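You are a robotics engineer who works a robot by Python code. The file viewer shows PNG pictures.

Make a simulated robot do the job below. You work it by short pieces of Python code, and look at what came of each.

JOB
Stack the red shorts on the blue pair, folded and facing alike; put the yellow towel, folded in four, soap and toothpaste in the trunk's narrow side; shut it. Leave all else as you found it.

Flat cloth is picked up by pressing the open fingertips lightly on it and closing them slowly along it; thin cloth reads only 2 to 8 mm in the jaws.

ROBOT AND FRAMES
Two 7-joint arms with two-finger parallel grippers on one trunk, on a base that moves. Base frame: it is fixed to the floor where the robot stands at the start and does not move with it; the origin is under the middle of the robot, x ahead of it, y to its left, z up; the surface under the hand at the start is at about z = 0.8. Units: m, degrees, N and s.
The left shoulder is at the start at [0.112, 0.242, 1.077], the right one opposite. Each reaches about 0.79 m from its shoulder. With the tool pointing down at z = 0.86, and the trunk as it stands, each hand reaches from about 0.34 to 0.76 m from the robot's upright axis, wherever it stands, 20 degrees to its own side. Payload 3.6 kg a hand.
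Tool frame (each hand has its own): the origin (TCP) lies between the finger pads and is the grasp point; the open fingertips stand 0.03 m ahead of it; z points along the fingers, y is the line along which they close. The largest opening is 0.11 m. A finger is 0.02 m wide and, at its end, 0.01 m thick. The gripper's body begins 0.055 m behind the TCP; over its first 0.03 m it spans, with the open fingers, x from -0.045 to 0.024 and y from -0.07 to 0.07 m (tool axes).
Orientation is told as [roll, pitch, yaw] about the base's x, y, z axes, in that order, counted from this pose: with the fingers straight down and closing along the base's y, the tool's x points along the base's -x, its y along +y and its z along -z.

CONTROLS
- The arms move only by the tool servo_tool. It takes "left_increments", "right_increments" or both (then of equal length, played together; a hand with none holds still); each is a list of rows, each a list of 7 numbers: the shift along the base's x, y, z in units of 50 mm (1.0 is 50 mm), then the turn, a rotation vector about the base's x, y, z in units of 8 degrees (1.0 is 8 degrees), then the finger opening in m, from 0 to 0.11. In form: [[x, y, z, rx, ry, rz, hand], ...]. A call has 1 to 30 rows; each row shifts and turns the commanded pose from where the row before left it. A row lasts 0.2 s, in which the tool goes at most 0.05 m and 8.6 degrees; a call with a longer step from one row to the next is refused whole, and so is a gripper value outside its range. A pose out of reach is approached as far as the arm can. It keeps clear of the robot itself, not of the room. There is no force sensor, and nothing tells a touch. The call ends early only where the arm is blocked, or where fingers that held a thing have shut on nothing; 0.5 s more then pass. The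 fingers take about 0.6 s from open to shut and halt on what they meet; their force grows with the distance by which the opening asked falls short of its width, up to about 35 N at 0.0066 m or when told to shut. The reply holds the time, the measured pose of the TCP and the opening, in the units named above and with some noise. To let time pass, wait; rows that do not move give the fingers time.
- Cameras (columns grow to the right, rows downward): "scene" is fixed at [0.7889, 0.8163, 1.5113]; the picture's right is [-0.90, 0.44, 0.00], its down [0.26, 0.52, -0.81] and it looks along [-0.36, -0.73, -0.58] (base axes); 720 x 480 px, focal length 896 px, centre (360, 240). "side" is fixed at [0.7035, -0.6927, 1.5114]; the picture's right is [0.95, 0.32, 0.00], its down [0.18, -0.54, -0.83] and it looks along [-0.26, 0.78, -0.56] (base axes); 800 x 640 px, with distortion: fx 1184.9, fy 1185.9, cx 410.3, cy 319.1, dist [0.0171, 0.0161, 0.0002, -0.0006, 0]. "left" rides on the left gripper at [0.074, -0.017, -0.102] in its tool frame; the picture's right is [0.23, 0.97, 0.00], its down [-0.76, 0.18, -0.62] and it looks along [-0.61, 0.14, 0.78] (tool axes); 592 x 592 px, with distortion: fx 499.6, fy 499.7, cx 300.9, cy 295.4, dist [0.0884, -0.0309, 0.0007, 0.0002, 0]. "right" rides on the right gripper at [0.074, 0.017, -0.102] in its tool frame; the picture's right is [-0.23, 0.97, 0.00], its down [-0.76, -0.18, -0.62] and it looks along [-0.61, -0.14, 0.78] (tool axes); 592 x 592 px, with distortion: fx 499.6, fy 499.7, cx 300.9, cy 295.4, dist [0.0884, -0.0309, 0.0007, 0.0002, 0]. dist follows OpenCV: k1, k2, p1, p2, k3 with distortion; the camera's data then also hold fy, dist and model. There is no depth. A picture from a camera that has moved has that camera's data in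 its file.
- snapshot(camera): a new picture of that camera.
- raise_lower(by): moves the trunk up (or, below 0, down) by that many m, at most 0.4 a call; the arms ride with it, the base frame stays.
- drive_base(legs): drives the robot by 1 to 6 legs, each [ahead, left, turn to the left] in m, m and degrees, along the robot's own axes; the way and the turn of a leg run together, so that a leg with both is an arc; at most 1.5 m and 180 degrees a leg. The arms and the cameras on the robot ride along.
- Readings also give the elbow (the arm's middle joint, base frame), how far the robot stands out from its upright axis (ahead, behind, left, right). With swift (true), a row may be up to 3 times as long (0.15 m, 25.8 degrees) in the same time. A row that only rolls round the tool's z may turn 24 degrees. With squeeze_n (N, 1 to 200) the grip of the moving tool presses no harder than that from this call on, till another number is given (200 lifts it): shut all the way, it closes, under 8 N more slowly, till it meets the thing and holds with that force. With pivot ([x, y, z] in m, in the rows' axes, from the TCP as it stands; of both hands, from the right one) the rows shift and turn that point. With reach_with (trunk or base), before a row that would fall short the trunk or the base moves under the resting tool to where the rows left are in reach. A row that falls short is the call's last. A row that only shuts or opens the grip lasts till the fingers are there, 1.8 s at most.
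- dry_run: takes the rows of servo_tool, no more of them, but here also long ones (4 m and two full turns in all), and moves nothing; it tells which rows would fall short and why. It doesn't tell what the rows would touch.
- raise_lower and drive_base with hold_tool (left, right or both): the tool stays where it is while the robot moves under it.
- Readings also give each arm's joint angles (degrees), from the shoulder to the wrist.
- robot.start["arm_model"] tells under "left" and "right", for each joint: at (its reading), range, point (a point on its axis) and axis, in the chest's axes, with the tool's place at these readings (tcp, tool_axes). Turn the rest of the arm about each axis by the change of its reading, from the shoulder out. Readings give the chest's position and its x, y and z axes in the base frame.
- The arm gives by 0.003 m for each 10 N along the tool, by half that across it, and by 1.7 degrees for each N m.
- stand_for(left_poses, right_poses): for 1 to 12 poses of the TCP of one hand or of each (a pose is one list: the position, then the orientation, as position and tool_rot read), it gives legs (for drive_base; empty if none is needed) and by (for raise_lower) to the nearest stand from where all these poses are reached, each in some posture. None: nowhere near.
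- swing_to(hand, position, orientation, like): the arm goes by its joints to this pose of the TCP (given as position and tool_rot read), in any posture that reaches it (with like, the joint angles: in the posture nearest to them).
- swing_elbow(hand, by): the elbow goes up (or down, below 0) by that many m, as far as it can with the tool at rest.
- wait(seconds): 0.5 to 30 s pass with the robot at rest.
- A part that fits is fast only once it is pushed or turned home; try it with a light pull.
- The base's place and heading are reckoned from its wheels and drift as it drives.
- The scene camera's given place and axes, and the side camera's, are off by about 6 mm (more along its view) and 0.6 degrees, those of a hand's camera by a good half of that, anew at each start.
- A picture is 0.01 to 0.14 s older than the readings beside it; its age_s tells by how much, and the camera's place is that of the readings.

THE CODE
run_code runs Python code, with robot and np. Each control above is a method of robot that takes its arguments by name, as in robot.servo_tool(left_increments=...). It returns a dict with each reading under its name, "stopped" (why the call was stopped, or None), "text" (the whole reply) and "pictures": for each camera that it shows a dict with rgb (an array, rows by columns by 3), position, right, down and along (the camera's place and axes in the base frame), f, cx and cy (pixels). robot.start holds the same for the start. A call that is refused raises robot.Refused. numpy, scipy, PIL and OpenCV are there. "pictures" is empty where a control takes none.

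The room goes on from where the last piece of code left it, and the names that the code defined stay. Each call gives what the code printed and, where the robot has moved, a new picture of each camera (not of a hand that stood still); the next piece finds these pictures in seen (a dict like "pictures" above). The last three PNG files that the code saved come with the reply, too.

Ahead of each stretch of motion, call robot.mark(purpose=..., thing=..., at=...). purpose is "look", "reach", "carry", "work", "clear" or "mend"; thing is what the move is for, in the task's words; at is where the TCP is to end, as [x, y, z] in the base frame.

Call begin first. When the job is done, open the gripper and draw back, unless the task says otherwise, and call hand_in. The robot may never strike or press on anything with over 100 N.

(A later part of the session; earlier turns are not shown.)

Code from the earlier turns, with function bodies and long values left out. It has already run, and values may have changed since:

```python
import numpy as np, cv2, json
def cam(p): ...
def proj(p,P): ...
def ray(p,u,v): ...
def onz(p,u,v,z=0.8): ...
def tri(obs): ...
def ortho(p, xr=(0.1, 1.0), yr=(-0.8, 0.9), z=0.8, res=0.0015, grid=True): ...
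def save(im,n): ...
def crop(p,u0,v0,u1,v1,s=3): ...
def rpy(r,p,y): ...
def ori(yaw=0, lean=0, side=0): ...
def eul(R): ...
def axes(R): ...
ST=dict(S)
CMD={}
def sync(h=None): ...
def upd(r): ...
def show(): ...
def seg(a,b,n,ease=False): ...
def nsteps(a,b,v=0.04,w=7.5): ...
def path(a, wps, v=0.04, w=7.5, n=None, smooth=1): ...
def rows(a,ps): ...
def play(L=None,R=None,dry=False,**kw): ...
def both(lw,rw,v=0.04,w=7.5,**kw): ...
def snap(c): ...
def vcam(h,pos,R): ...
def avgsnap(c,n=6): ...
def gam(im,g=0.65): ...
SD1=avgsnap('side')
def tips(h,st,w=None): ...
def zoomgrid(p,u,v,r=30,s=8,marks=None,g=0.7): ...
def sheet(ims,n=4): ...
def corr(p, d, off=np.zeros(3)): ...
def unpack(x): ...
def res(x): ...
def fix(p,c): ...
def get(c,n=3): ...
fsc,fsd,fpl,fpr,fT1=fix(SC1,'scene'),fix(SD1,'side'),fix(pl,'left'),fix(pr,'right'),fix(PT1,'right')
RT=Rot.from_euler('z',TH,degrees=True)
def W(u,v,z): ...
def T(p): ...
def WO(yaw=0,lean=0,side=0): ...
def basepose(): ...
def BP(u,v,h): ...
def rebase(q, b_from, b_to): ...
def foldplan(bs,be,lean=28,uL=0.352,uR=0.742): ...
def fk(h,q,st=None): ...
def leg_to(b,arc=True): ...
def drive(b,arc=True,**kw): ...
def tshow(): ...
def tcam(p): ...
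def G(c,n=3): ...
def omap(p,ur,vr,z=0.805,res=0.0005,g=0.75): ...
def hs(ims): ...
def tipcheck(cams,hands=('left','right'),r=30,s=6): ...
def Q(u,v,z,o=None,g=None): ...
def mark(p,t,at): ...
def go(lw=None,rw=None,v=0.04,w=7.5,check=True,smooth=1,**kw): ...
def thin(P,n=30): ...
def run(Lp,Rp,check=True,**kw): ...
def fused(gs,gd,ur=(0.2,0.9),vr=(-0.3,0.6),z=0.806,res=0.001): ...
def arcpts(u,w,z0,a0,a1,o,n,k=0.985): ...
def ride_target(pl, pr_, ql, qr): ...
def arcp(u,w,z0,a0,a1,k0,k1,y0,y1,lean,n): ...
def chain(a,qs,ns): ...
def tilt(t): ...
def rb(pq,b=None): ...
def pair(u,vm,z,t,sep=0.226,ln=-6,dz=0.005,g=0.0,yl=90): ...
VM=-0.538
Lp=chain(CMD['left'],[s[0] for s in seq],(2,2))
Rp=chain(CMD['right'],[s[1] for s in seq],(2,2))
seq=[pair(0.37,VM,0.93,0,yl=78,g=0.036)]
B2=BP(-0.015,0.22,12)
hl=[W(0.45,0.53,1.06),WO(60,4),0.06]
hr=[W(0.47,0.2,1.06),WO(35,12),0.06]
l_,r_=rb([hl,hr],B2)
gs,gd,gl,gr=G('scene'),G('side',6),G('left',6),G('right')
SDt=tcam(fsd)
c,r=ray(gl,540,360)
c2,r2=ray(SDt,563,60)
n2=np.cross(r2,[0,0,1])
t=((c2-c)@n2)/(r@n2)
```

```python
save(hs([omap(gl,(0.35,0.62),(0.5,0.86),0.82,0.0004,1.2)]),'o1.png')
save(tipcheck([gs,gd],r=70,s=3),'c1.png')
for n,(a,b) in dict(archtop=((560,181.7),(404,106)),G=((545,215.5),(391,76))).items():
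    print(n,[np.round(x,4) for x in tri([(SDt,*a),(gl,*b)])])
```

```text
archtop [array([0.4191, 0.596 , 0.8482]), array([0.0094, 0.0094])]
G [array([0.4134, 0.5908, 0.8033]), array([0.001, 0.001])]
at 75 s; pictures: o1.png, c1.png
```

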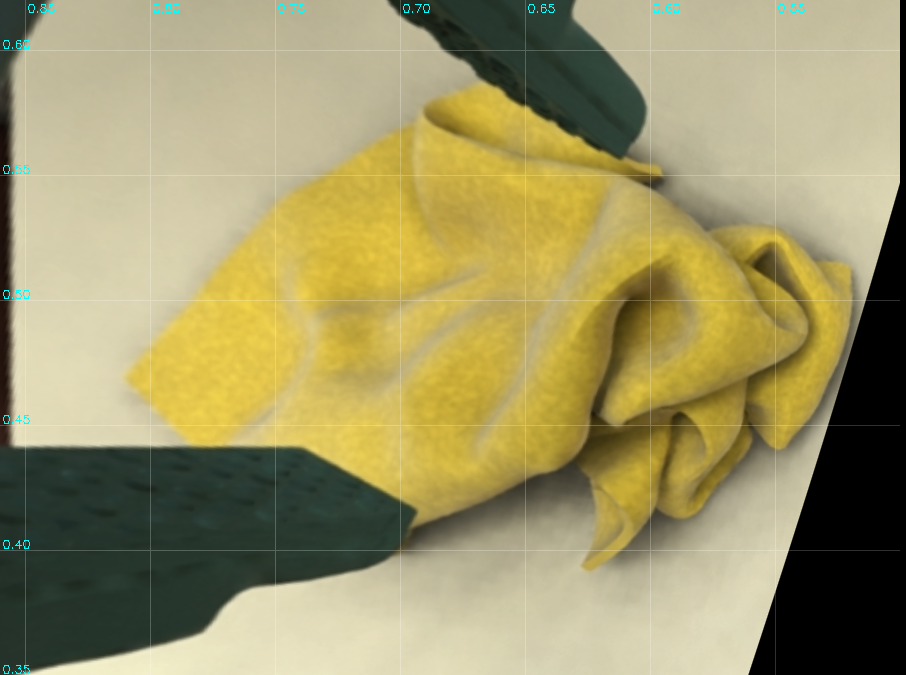

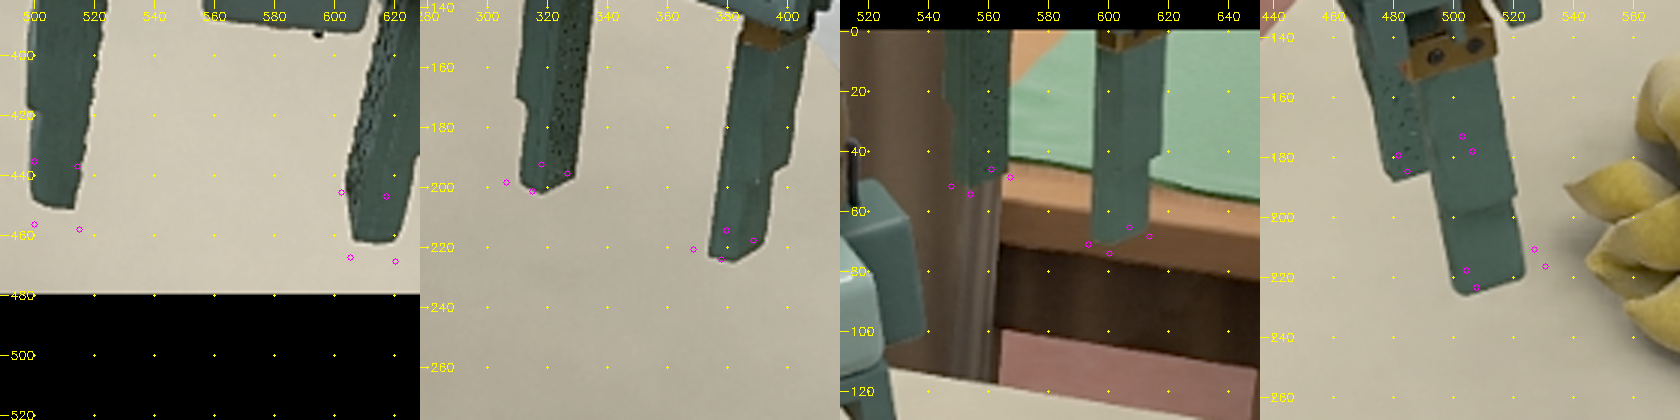

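```python
mark('reach','yellow towel, near corner',W(0.408,0.616,0.834))
go([Q(0.41,0.60,0.96,WO(0,0),0.045),Q(0.406,0.616,0.895,WO(-25,0),0.042)],None,v=0.04,w=8.2);tshow()
gl1=gl;gl=G('left',4)
save(omap(gl,(0.35,0.55),(0.5,0.8),0.82,0.0003,1.2),'o1.png')
```

```text
left T [0.406  0.6158 0.8952] [ -0.    0.2 -25. ] grip 0.0421 err [-0.  -0.2  0.2] q [117.3, 61.7, -104.2, 113.7, 126.2, -102.6, 46.4] elbow [0.17 0.77 1.11]
right T [0.4745 0.2069 1.0607] [  0.1 -12.1  34.9] grip 0.0604 err [-0.1 -0.5  0. ] q [132.6, 36.9, -90.2, 113.6, -107.3, 108.0, -160.0] elbow [ 0.41 -0.1   1.2 ]
base [-0.01   0.225  0.   ] 11.5 chest [0.082 0.244 1.084] travel [-0.197, 0.566] t 78.3 stopped None
at 78 s; pictures: scene, left, side, o1.png
```

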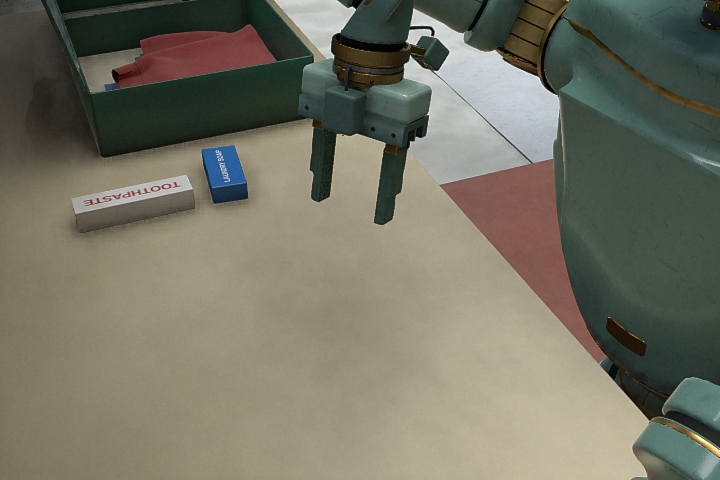

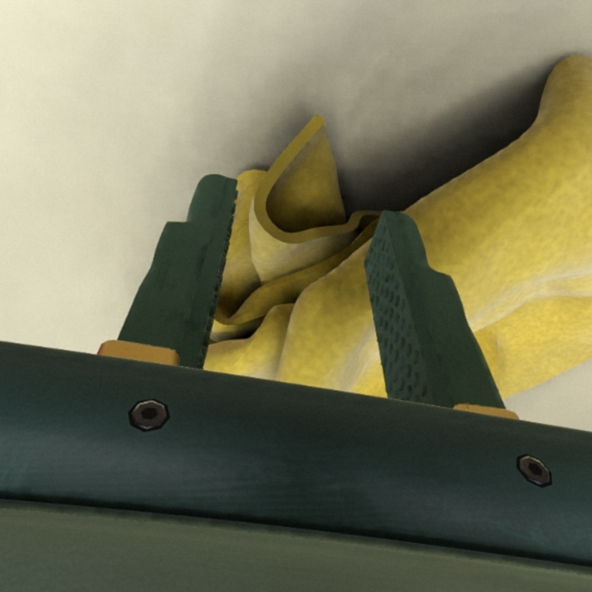

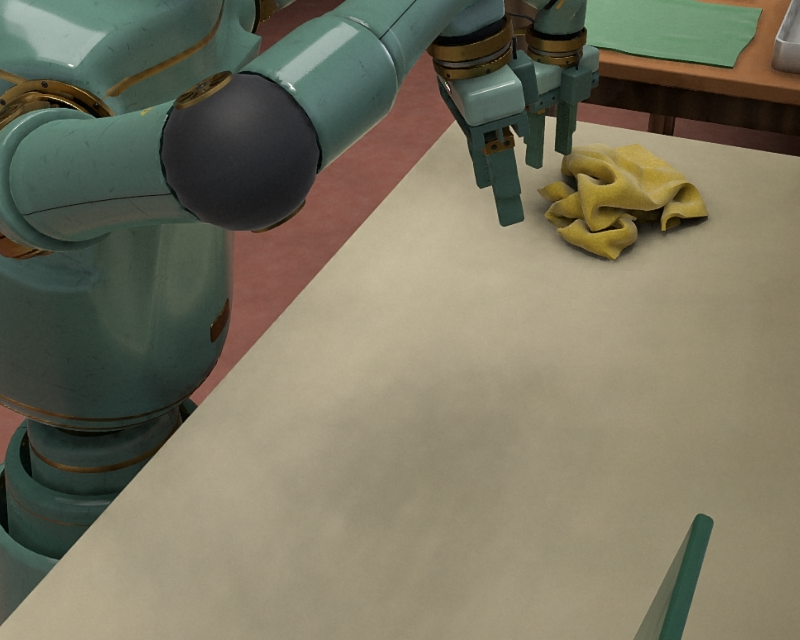

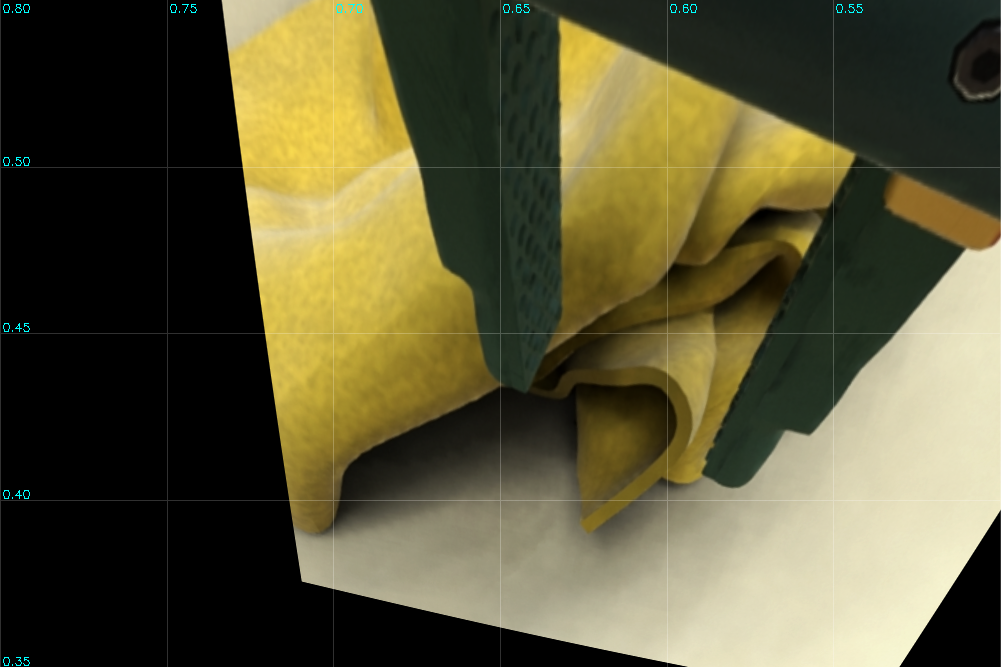

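```python
Lp=chain(CMD['left'],[Q(0.407,0.614,0.833,WO(-25,0),0.042),(None,None,0.02),(None,None,0.0)],(3,1,1))
run(Lp,None);tshow()
```

```text
left T [0.4069 0.6133 0.833 ] [ -0.1  -0.2 -24.9] grip 0.0036 err [-0.1 -0.7  0. ] q [108.1, 60.9, -104.6, 112.8, 115.0, -93.8, 43.5] elbow [0.17 0.77 1.08]
right T [0.4743 0.2066 1.0607] [  0.1 -12.1  34.9] grip 0.0604 err [-0.3 -0.7  0. ] q [132.6, 36.9, -90.2, 113.6, -107.3, 108.0, -160.0] elbow [ 0.41 -0.1   1.2 ]
base [-0.01   0.225  0.   ] 11.5 chest [0.082 0.244 1.084] travel [-0.197, 0.566] t 84.8 stopped None
at 85 s; pictures: scene, left, side
```

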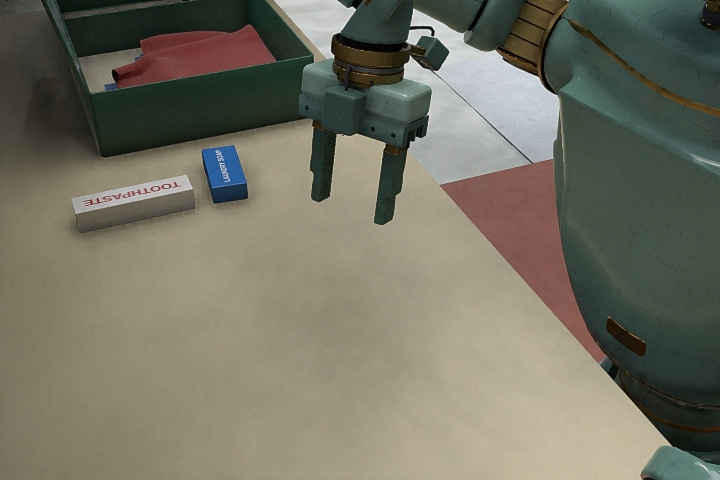

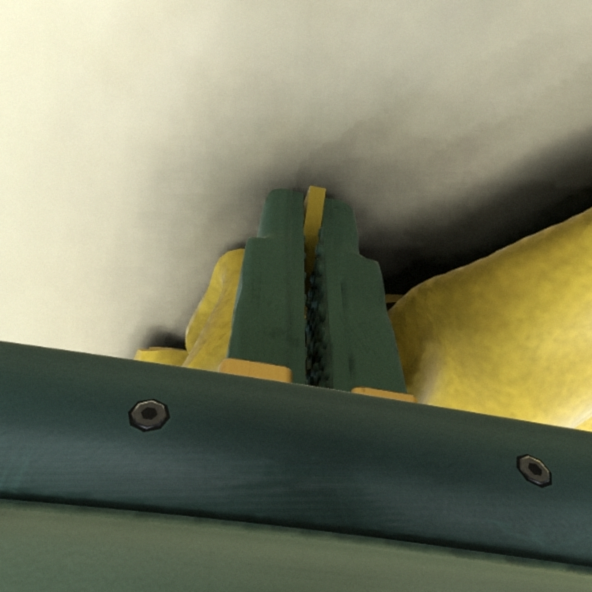

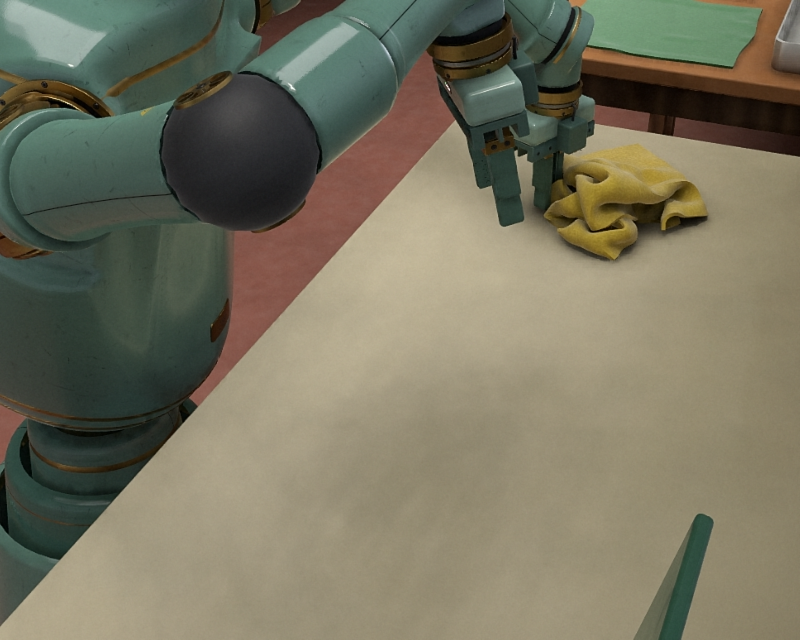

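```python
def TO(t,yaw,lean=0,side=0): return RT*tilt(t)*ori(yaw,lean,side)
rw=[Q(0.42,0.0,1.03,WO(10,15),0.06)]
for z,t in((1.36,50),(1.34,55),(1.32,55),(1.3,50),(1.28,45)):
    lw=[Q(0.41,0.60,0.95,TO(5,-45)),Q(0.46,0.53,1.15,TO(28,-75)),Q(0.53,0.38,z,TO(t,-90))]
    Lp,Rp=both(lw,rw,v=0.04,w=7.5)
    d=play(thin(Lp),thin(Rp),dry=True)['text'];print(z,t,d)
    if d.startswith('every'):break
if d.startswith('every'):
    mark('work','yellow towel, shake out',lw[-1][0])
    run(Lp,Rp,False);tshow()
```

```text
1.36 50 every row is in reach
left T [0.5302 0.3789 1.3601] [ 49.6   0.  -89.7] grip 0.0034 err [ 0.2 -1.1  0.1] q [148.6, 11.8, -73.6, 66.4, 123.3, -116.7, -4.9] elbow [0.26 0.56 1.3 ]
right T [ 4.2000e-01 -9.0000e-04  1.0302e+00] [ -0.1 -15.    9.8] grip 0.0604 err [ 0.  -0.9  0.2] q [140.1, 79.6, -93.4, 140.3, -116.9, 121.6, -158.4] elbow [ 0.28 -0.27  1.13]
base [-0.01   0.225  0.   ] 11.5 chest [0.082 0.244 1.085] travel [-0.197, 0.566] t 88.5 stopped None
at 88 s; pictures: scene, right, left, side
```

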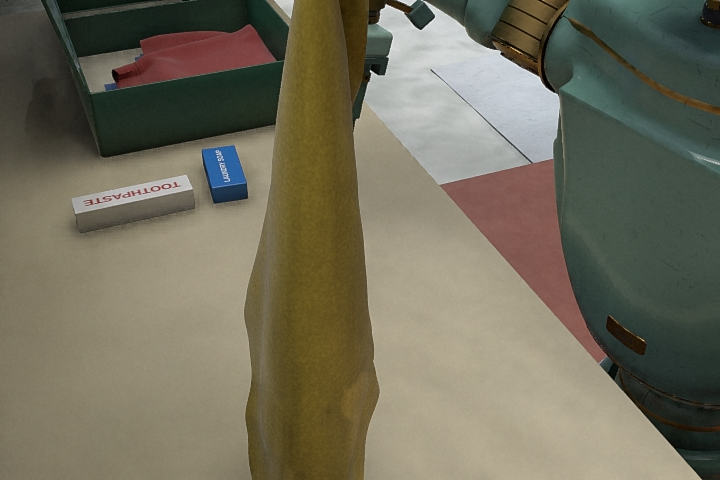

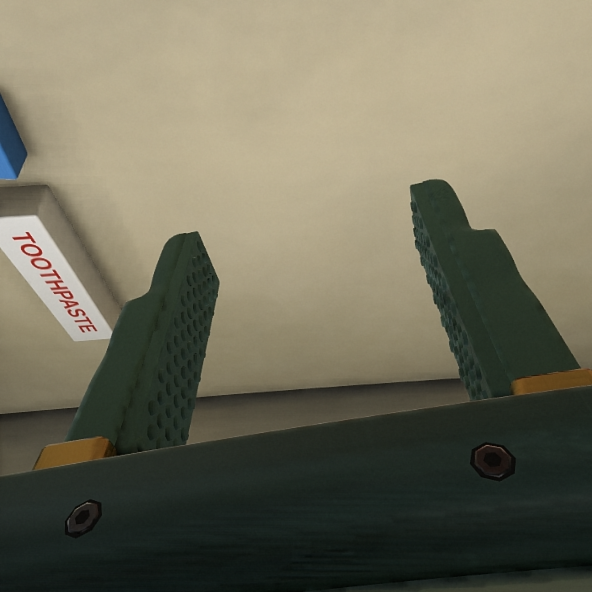

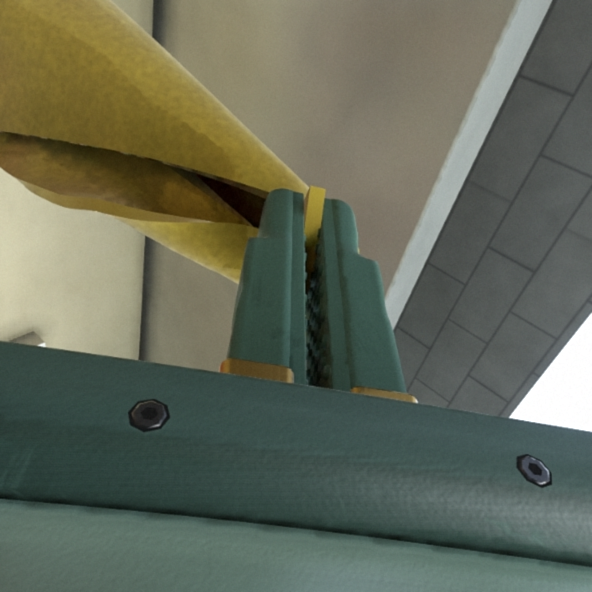

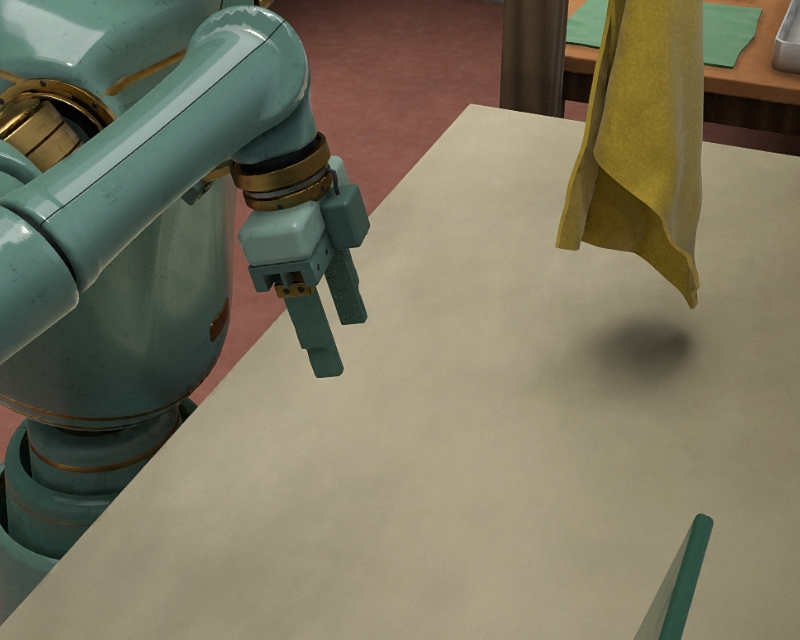

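```python
import time
a=snap('side');time.sleep(1.0);b=snap('side');print(np.abs(a['rgb'].astype(int)-b['rgb'])[100:320,540:720].mean())
gs,gd,gl=G('scene',4),G('side',4),G('left',4)
save(hs([gam(crop(gd,520,0,740,330,3),0.6),gam(crop(gs,200,150,420,480,3),0.6)]),'c1.png')
save(gam(crop(gl,0,0,360,330,3),0.6),'c2.png')
tip=T(ST['left_position'])
for n,(u,v) in dict(n1=(560,247),n2=(595,150),diag=(696,306)).items():
    c,r=ray(gd,u,v)
    for vv in(0.28,0.32,0.36,0.40):
        P=c+r*(vv-c[1])/r[1];print(n,P.round(3),'dist',np.linalg.norm(P-[0.55,0.39,1.345]).round(3),'scene',proj(gs,P).round(0),'left',proj(gl,P).round(0))
```

```text
10.067988215488215
n1 [0.514 0.28  0.951] dist 0.41 scene [[342. 325.]] left [[-229.   73.]]
n1 [0.504 0.32  0.927] dist 0.426 scene [[368. 369.]] left [[-291.   -9.]]
n1 [0.494 0.36  0.903] dist 0.447 scene [[396. 414.]] left [[-352.  -98.]]
n1 [0.484 0.4   0.879] dist 0.471 scene [[424. 461.]] left [[-397. -181.]]
n2 [0.538 0.28  1.055] dist 0.31 scene [[313. 242.]] left [[-108.  138.]]
n2 [0.529 0.32  1.035] dist 0.318 scene [[341. 284.]] left [[-164.   55.]]
n2 [0.52  0.36  1.016] dist 0.332 scene [[369. 329.]] left [[-228.  -42.]]
n2 [0.512 0.4   0.996] dist 0.351 scene [[399. 375.]] left [[-294. -151.]]
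diag [0.644 0.28  0.918] dist 0.451 scene [[208. 390.]] left [[-30.  52.]]
diag [0.64  0.32  0.892] dist 0.467 scene [[228. 439.]] left [[-62. -13.]]
diag [0.636 0.36  0.866] dist 0.487 scene [[248. 490.]] left [[-96. -84.]]
diag [0.631 0.4   0.841] dist 0.511 scene [[268. 542.]] left [[-132. -160.]]
at 92 s; pictures: c1.png, c2.png
```

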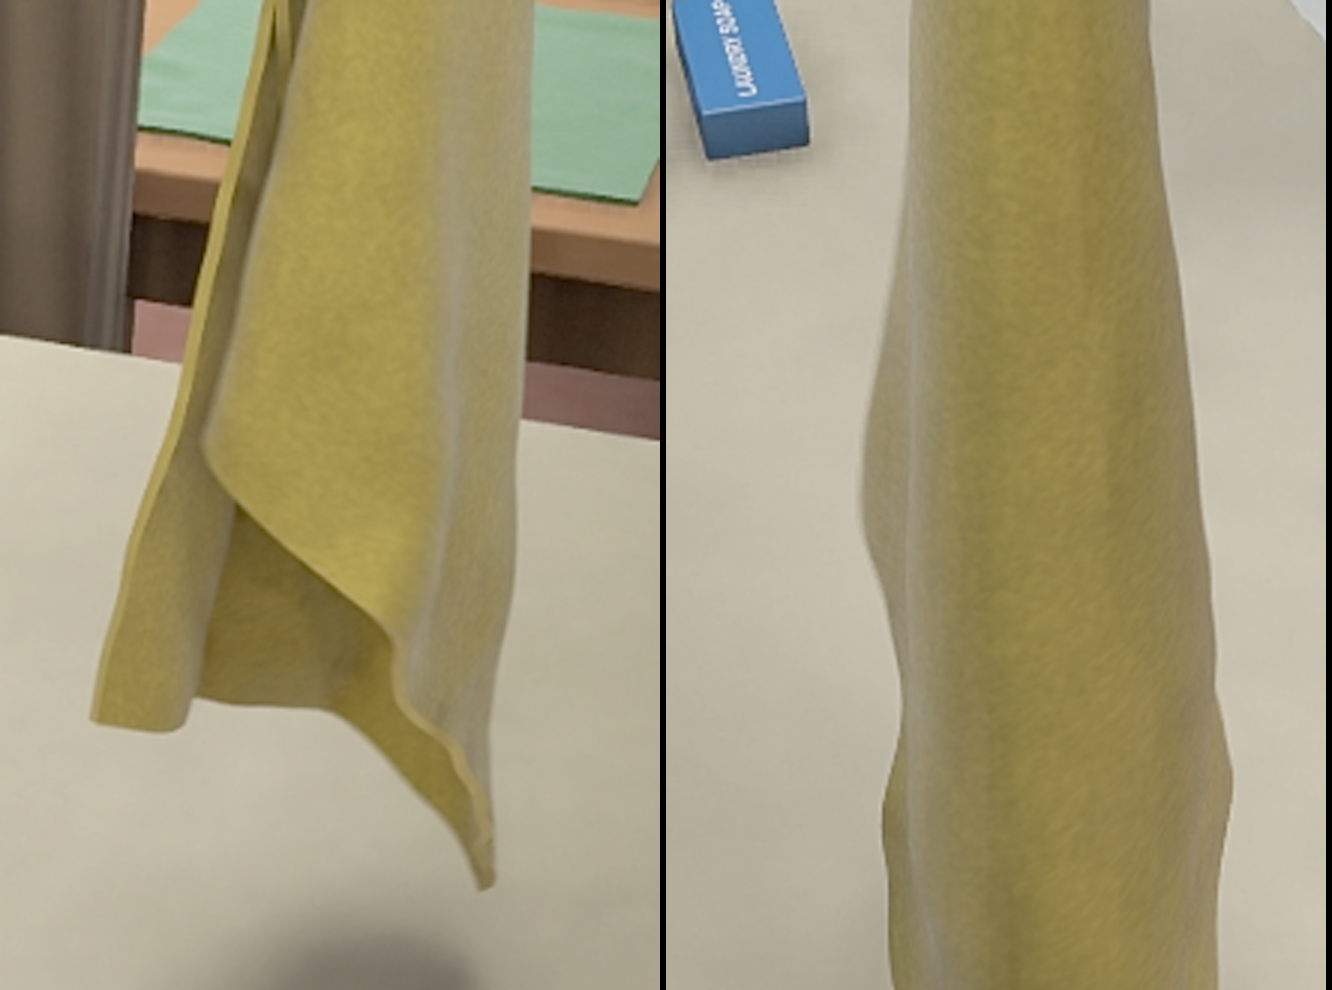

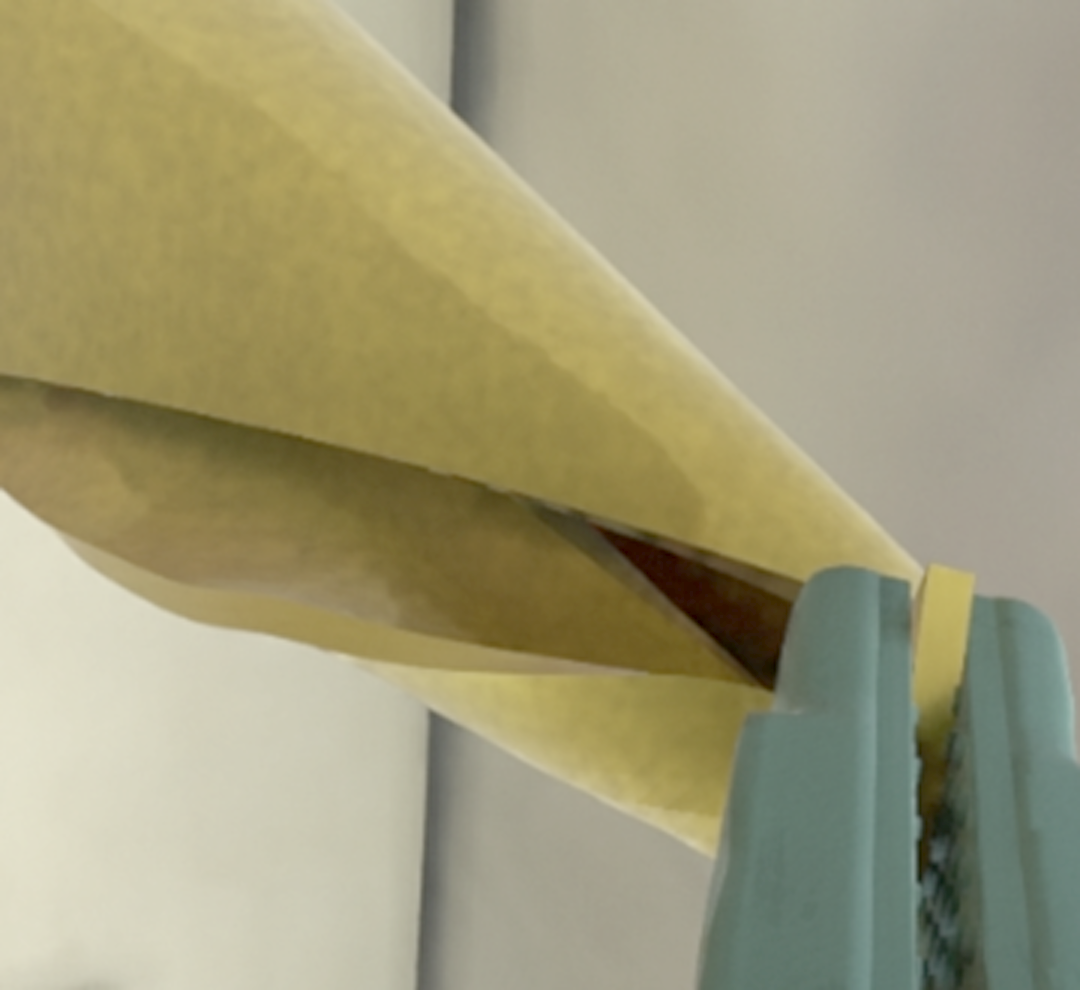

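```python
oR=WO(-115,-72)
rw=[Q(0.43,0.10,1.0,WO(-50,-25),0.06),Q(0.445,0.215,0.96,oR,0.06)]
Rp=path(CMD['right'],rw,v=0.04,w=8.2);print(len(Rp),play(None,thin(Rp),dry=True)['text'])
Rp2=Rp+chain(Rp[-1],[Q(0.50,0.335,0.93)],(3,));print(play(None,thin(Rp2),dry=True)['text'])
```

```text
19 right hand would fall short: row 19 (row 19: joint 4 at its end (1 is at the shoulder); short by 0.011 m and 7.0 degrees; the last pose is in reach with the trunk moved by 0.05 m; with reach_with the robot looks for a place from which the rows are in reach)
right hand would fall short: row 19 (row 19: joint 4 at its end (1 is at the shoulder); short by 0.011 m and 7.0 degrees; another posture of the arm reaches the last pose; with reach_with the robot looks for a place from which the rows are in reach)
at 94 s; pictures: scene, side
```

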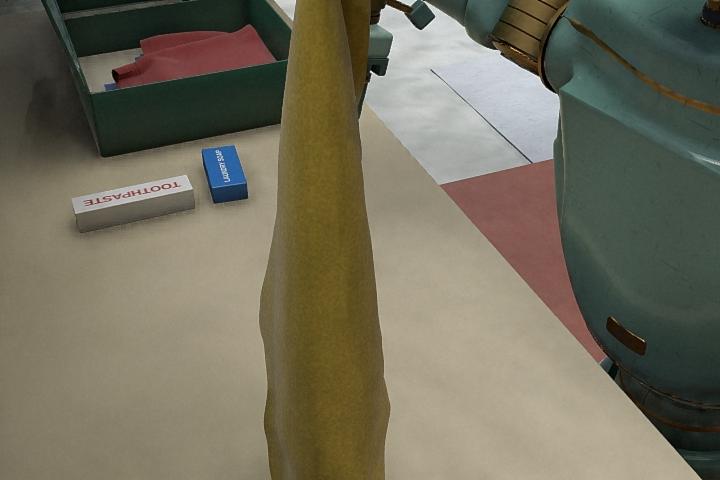

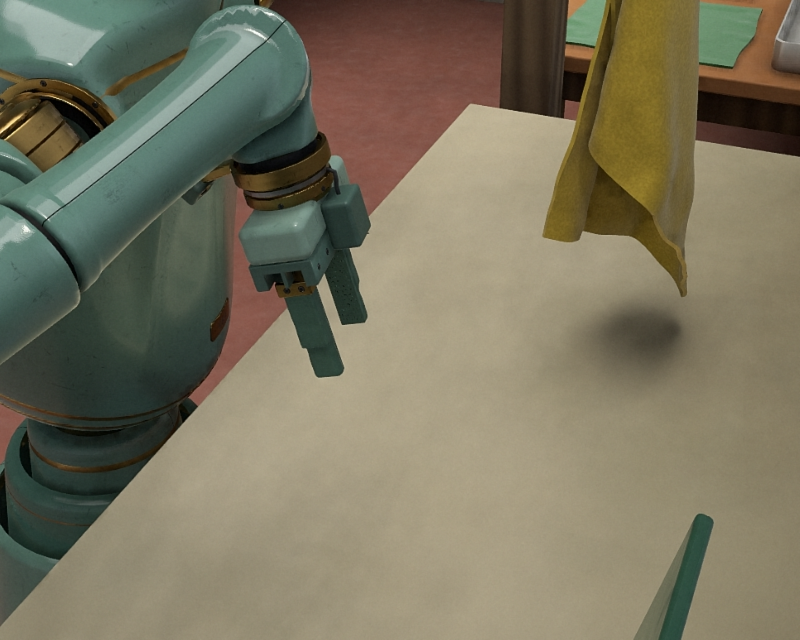

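```python
oR=WO(-112,-70)
rw=[Q(0.45,0.11,1.0,WO(-50,-25),0.06),Q(0.463,0.235,0.958,oR,0.06)]
mark('reach','yellow towel, second corner',W(0.5,0.34,0.93))
go(None,rw,v=0.04,w=8.2);tshow()
```

```text
left T [0.5306 0.3794 1.3601] [ 49.7  -0.1 -89.7] grip 0.0034 err [ 0.6 -0.6  0.1] q [148.5, 11.9, -73.5, 66.5, 123.1, -116.5, -4.9] elbow [0.26 0.56 1.3 ]
right T [0.4627 0.2353 0.9585] [  -1.1   70.  -112.9] grip 0.0604 err [-0.3  0.3  0.5] q [78.3, 62.8, -74.7, 140.3, -150.1, 34.8, 31.5] elbow [ 0.35 -0.22  1.01]
base [-0.01   0.225  0.   ] 11.5 chest [0.082 0.244 1.085] travel [-0.197, 0.566] t 98.3 stopped None
at 98 s; pictures: scene, right, side
```

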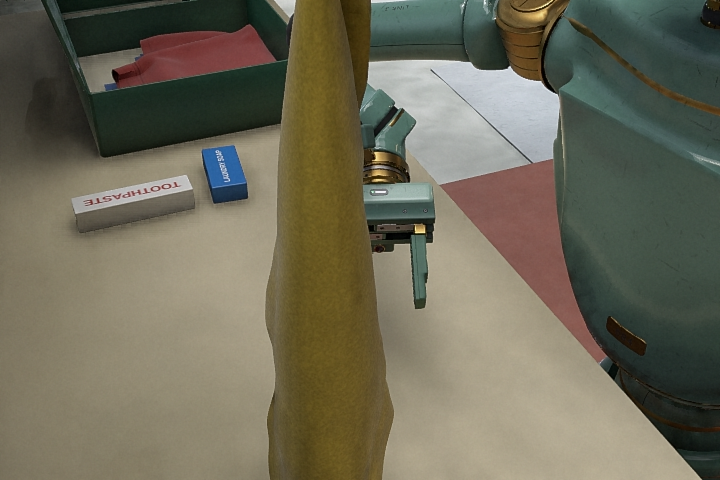

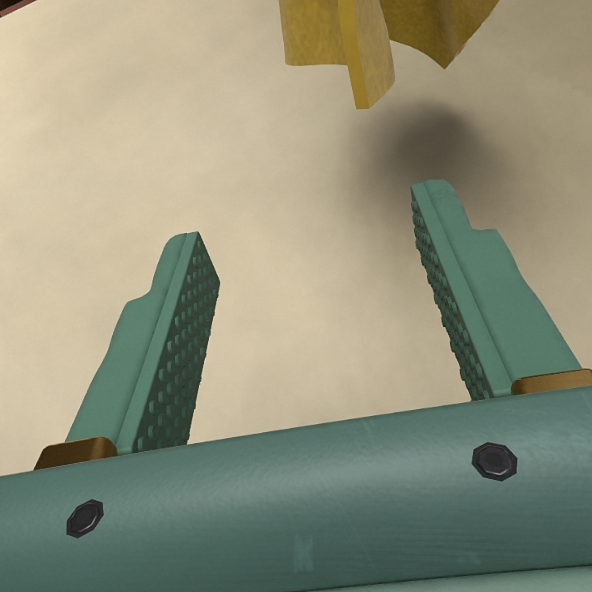

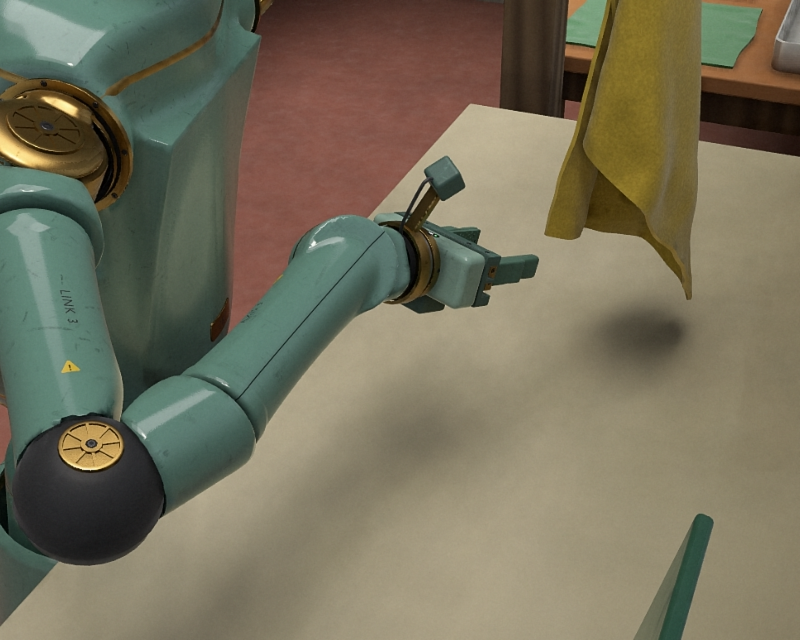

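```python
def ymask(im):
    im=im.astype(float);return (im[...,2]<0.55*im[...,1])&(im[...,0]>0.95*im[...,1])&(im[...,0]<1.45*im[...,1])&(im[...,1]>35)
out=[]
for i in range(6):
    a=tcam(fix(snap('side'),'side'));b=tcam(fix(snap('right'),'right'))
    m=ymask(a['rgb']);m[:,:535]=0;m[:150]=0;m[:,600:]=0;m[260:]=0
    m=cv2.morphologyEx(m.astype('u1'),cv2.MORPH_OPEN,np.ones((3,3)))>0
    ys,xs=np.nonzero(m);k=np.argmin(xs-0.6*ys);pa=(xs[k],ys[k])
    m=ymask(b['rgb']);m[200:]=0;m=cv2.morphologyEx(m.astype('u1'),cv2.MORPH_OPEN,np.ones((3,3)))>0
    ys,xs=np.nonzero(m);k=ys>=ys.max()-1;pb=(xs[k].mean(),ys.max())
    X,e=tri([(a,*pa),(b,*pb)]);print(pa,pb,X.round(4),e);out.append(X);time.sleep(0.25)
print(np.mean(out,0))
save(hs([gam(crop(b,250,0,520,140,3),0.7),gam(crop(a,520,150,660,290,3),0.7)]),'c1.png')
```

```text
(np.int64(538), np.int64(230)) (np.float64(328.4736842105263), np.int64(113)) [0.4928 0.2789 0.9678] [0.0021, 0.0021]
(np.int64(538), np.int64(230)) (np.float64(328.4736842105263), np.int64(113)) [0.4928 0.2789 0.9678] [0.0021, 0.0021]
(np.int64(538), np.int64(230)) (np.float64(328.4736842105263), np.int64(113)) [0.4928 0.2789 0.9678] [0.0021, 0.0021]
(np.int64(538), np.int64(230)) (np.float64(328.4736842105263), np.int64(113)) [0.4928 0.2789 0.9678] [0.0021, 0.0021]
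(np.int64(538), np.int64(230)) (np.float64(328.4736842105263), np.int64(113)) [0.4928 0.2789 0.9678] [0.0021, 0.0021]
(np.int64(538), np.int64(230)) (np.float64(328.4736842105263), np.int64(113)) [0.4928 0.2789 0.9678] [0.0021, 0.0021]
[0.49276758 0.27889857 0.96784355]
at 99 s; pictures: c1.png
```

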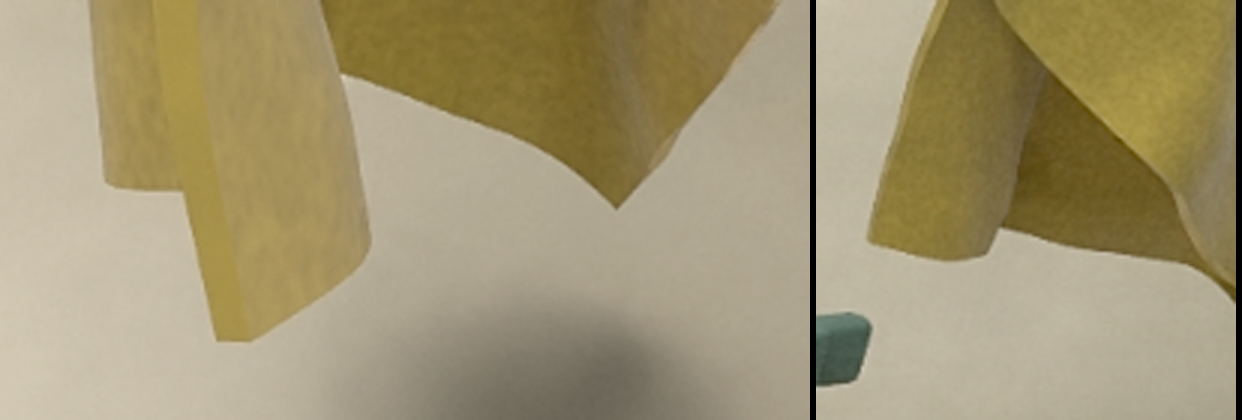

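```python
def n1():
    a=tcam(fix(snap('side'),'side'));b=tcam(fix(snap('right'),'right'))
    m=ymask(a['rgb']);m[:,:530]=0;m[:150]=0;m[:,600:]=0;m[260:]=0
    m=cv2.morphologyEx(m.astype('u1'),cv2.MORPH_OPEN,np.ones((3,3)))>0
    ys,xs=np.nonzero(m);k=np.argmin(xs-0.6*ys);pa=(xs[k],ys[k])
    m=ymask(b['rgb']);m[200:]=0;m=cv2.morphologyEx(m.astype('u1'),cv2.MORPH_OPEN,np.ones((3,3)))>0
    ys,xs=np.nonzero(m);k=ys>=ys.max()-1;pb=(xs[k].mean(),ys.max())
    X,e=tri([(a,*pa),(b,*pb)]);print(pa,pb,X.round(4),e);return X
upd(robot.wait(seconds=2));xs=[n1()]
for i in range(2): upd(robot.wait(seconds=0.5));xs.append(n1())
```

```text
(np.int64(545), np.int64(235)) (np.float64(365.77272727272725), np.int64(110)) [0.5014 0.273  0.9676] [0.0022, 0.0022]
(np.int64(544), np.int64(235)) (np.float64(363.1818181818182), np.int64(113)) [0.5004 0.2729 0.9673] [0.0021, 0.0021]
(np.int64(541), np.int64(234)) (np.float64(352.5), np.int64(115)) [0.4975 0.2735 0.9677] [0.0023, 0.0023]
at 102 s; pictures: scene, side
```

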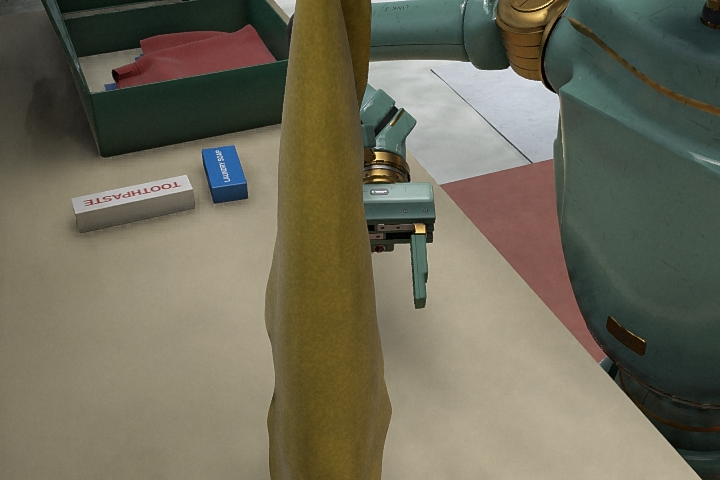

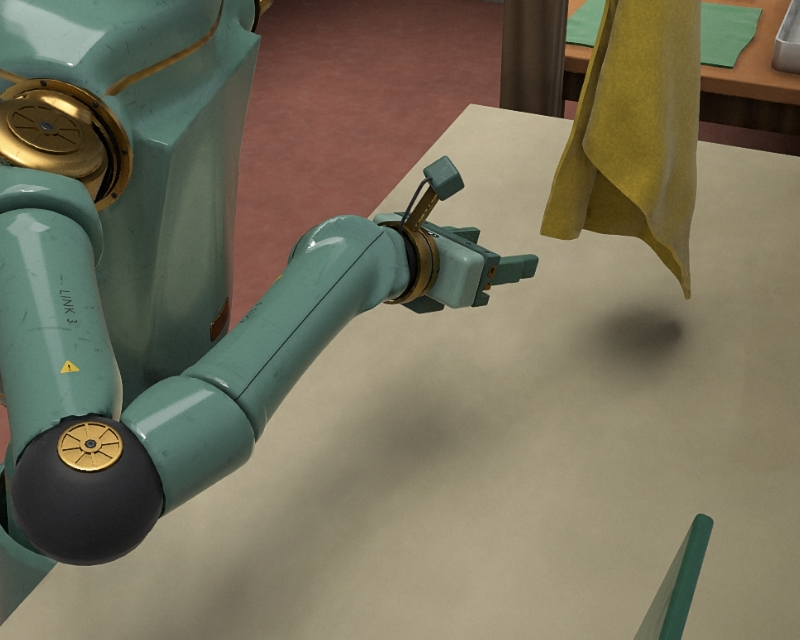

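```python
oR=WO(-120,-70)
go(None,[Q(0.478,0.243,0.983,WO(-117,-70),0.05),Q(0.499,0.275,0.981,oR,0.045)],v=0.02,smooth=0);tshow()
gd=G('side',2);save(gam(crop(gd,480,150,680,300,4),0.7),'c1.png')
```

```text
left T [0.5306 0.3794 1.36  ] [ 49.8  -0.1 -89.7] grip 0.0034 err [ 0.6 -0.6  0. ] q [148.8, 11.7, -73.4, 66.1, 123.3, -116.7, -5.0] elbow [0.26 0.56 1.3 ]
right T [0.499  0.2747 0.9817] [  -0.9   69.9 -120.6] grip 0.044 err [-0.  -0.3  0.7] q [83.0, 50.8, -72.9, 135.3, -160.7, 51.2, 37.5] elbow [ 0.4  -0.17  1.01]
base [-0.01   0.225  0.   ] 11.5 chest [0.083 0.244 1.083] travel [-0.197, 0.566] t 103.8 stopped None
at 104 s; pictures: scene, right, side, c1.png
```

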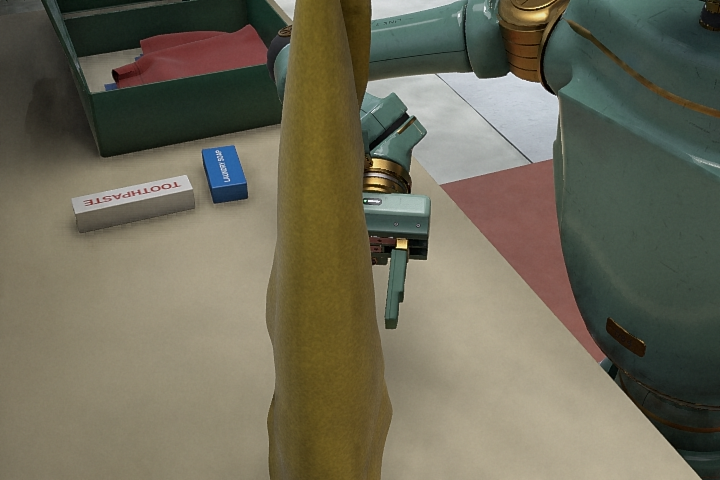

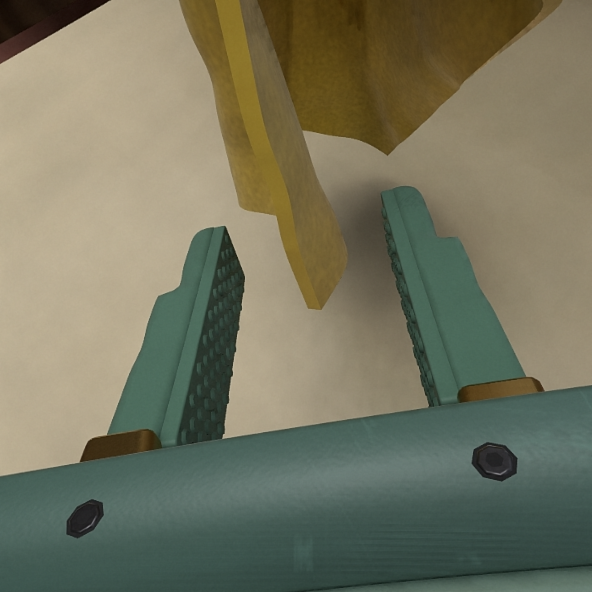

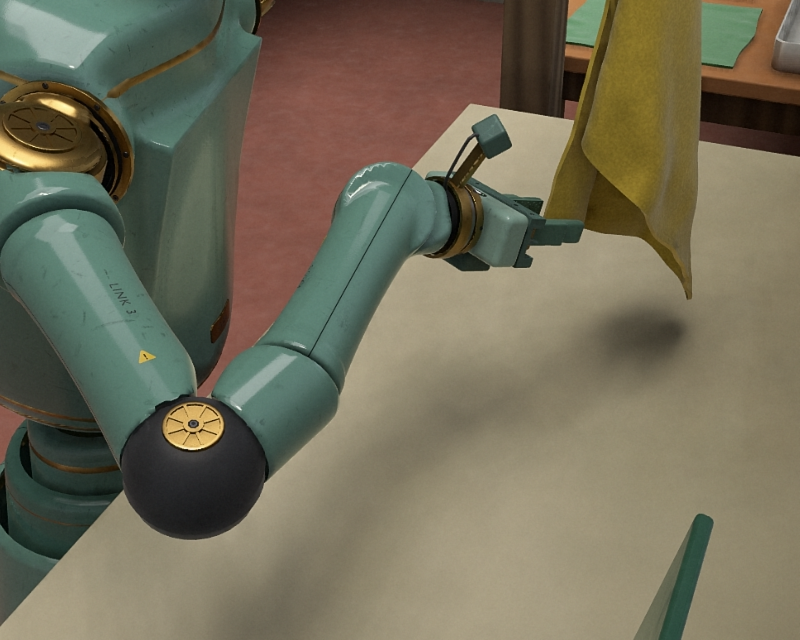

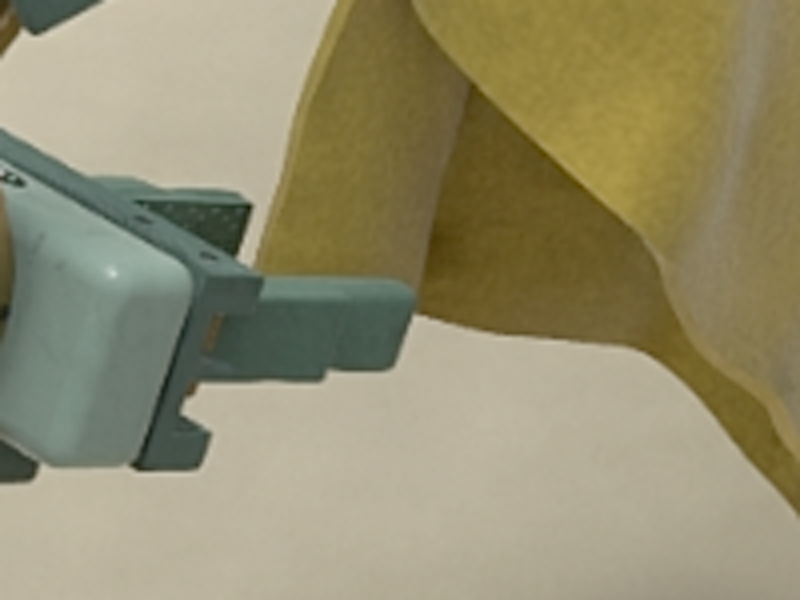

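```python
run(None,chain(CMD['right'],[(None,None,0.0)],(1,)),False);tshow()
```

```text
left T [0.5306 0.3795 1.36  ] [ 49.8  -0.1 -89.7] grip 0.0034 err [ 0.6 -0.5  0. ] q [148.8, 11.7, -73.4, 66.1, 123.3, -116.7, -5.0] elbow [0.26 0.56 1.3 ]
right T [0.4986 0.2746 0.9816] [-1.000e-01  6.990e+01 -1.199e+02] grip 0.0029 err [-0.4 -0.4  0.6] q [83.0, 50.8, -72.9, 135.4, -160.9, 51.3, 37.3] elbow [ 0.4  -0.17  1.01]
base [-0.01   0.225  0.   ] 11.5 chest [0.083 0.244 1.083] travel [-0.197, 0.566] t 104.7 stopped None
at 105 s; pictures: scene, right, side
```

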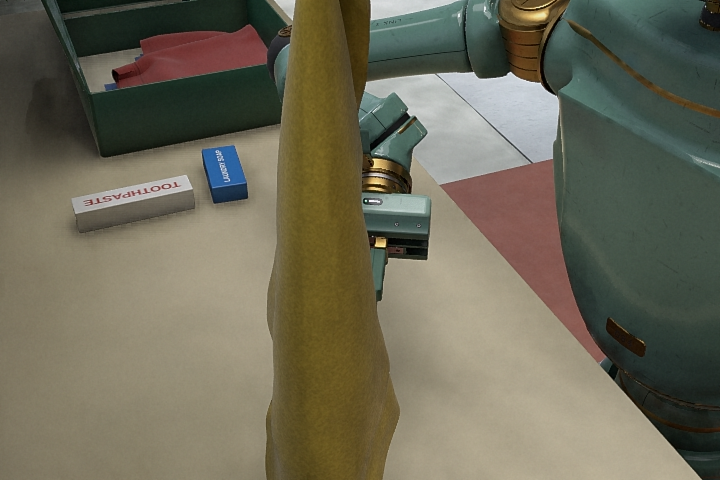

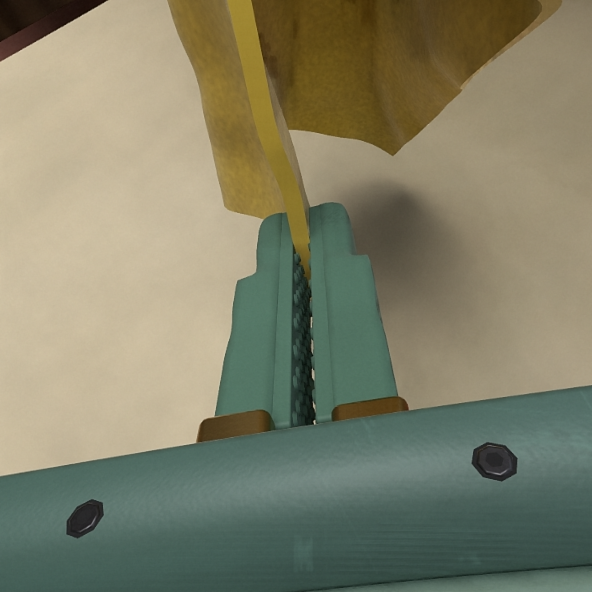

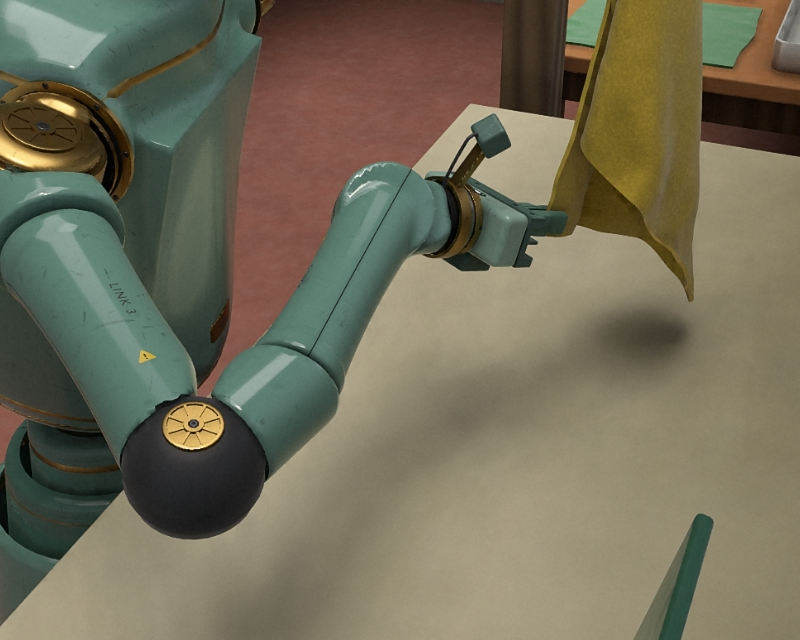

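```python
mark('work','yellow towel, spread',W(0.53,0.09,1.19))
lw=[Q(0.53,0.44,1.28,TO(38,-90)),Q(0.53,0.46,1.19,TO(25,-90))]
rw=[Q(0.52,0.16,1.08,TO(12,-100,-38)),Q(0.53,0.09,1.19,TO(25,-90,-5))]
Lp,Rp=both(lw,rw,v=0.035,w=7)
print([round(float(np.linalg.norm(a[0]-b[0])),3) for a,b in zip(Lp,Rp)])
run(Lp,Rp);tshow()
```

```text
[0.374, 0.358, 0.347, 0.341, 0.34, 0.34, 0.338, 0.339, 0.345, 0.355, 0.37]
left T [0.5297 0.46   1.19  ] [ 25.1   0.  -90.2] grip 0.0034 err [-0.3 -0.   0. ] q [135.7, 26.8, -81.3, 82.9, 138.6, -121.2, -1.8] elbow [0.27 0.65 1.23]
right T [0.5294 0.0905 1.1909] [ 24.9   4.6 -87.9] grip 0.0028 err [-0.6  0.5  0.9] q [150.3, 49.1, -93.3, 103.5, -116.2, 121.9, -66.2] elbow [ 0.35 -0.17  1.24]
base [-0.01   0.225  0.   ] 11.5 chest [0.083 0.245 1.083] travel [-0.197, 0.566] t 107.4 stopped None
at 107 s; pictures: scene, right, left, side
```

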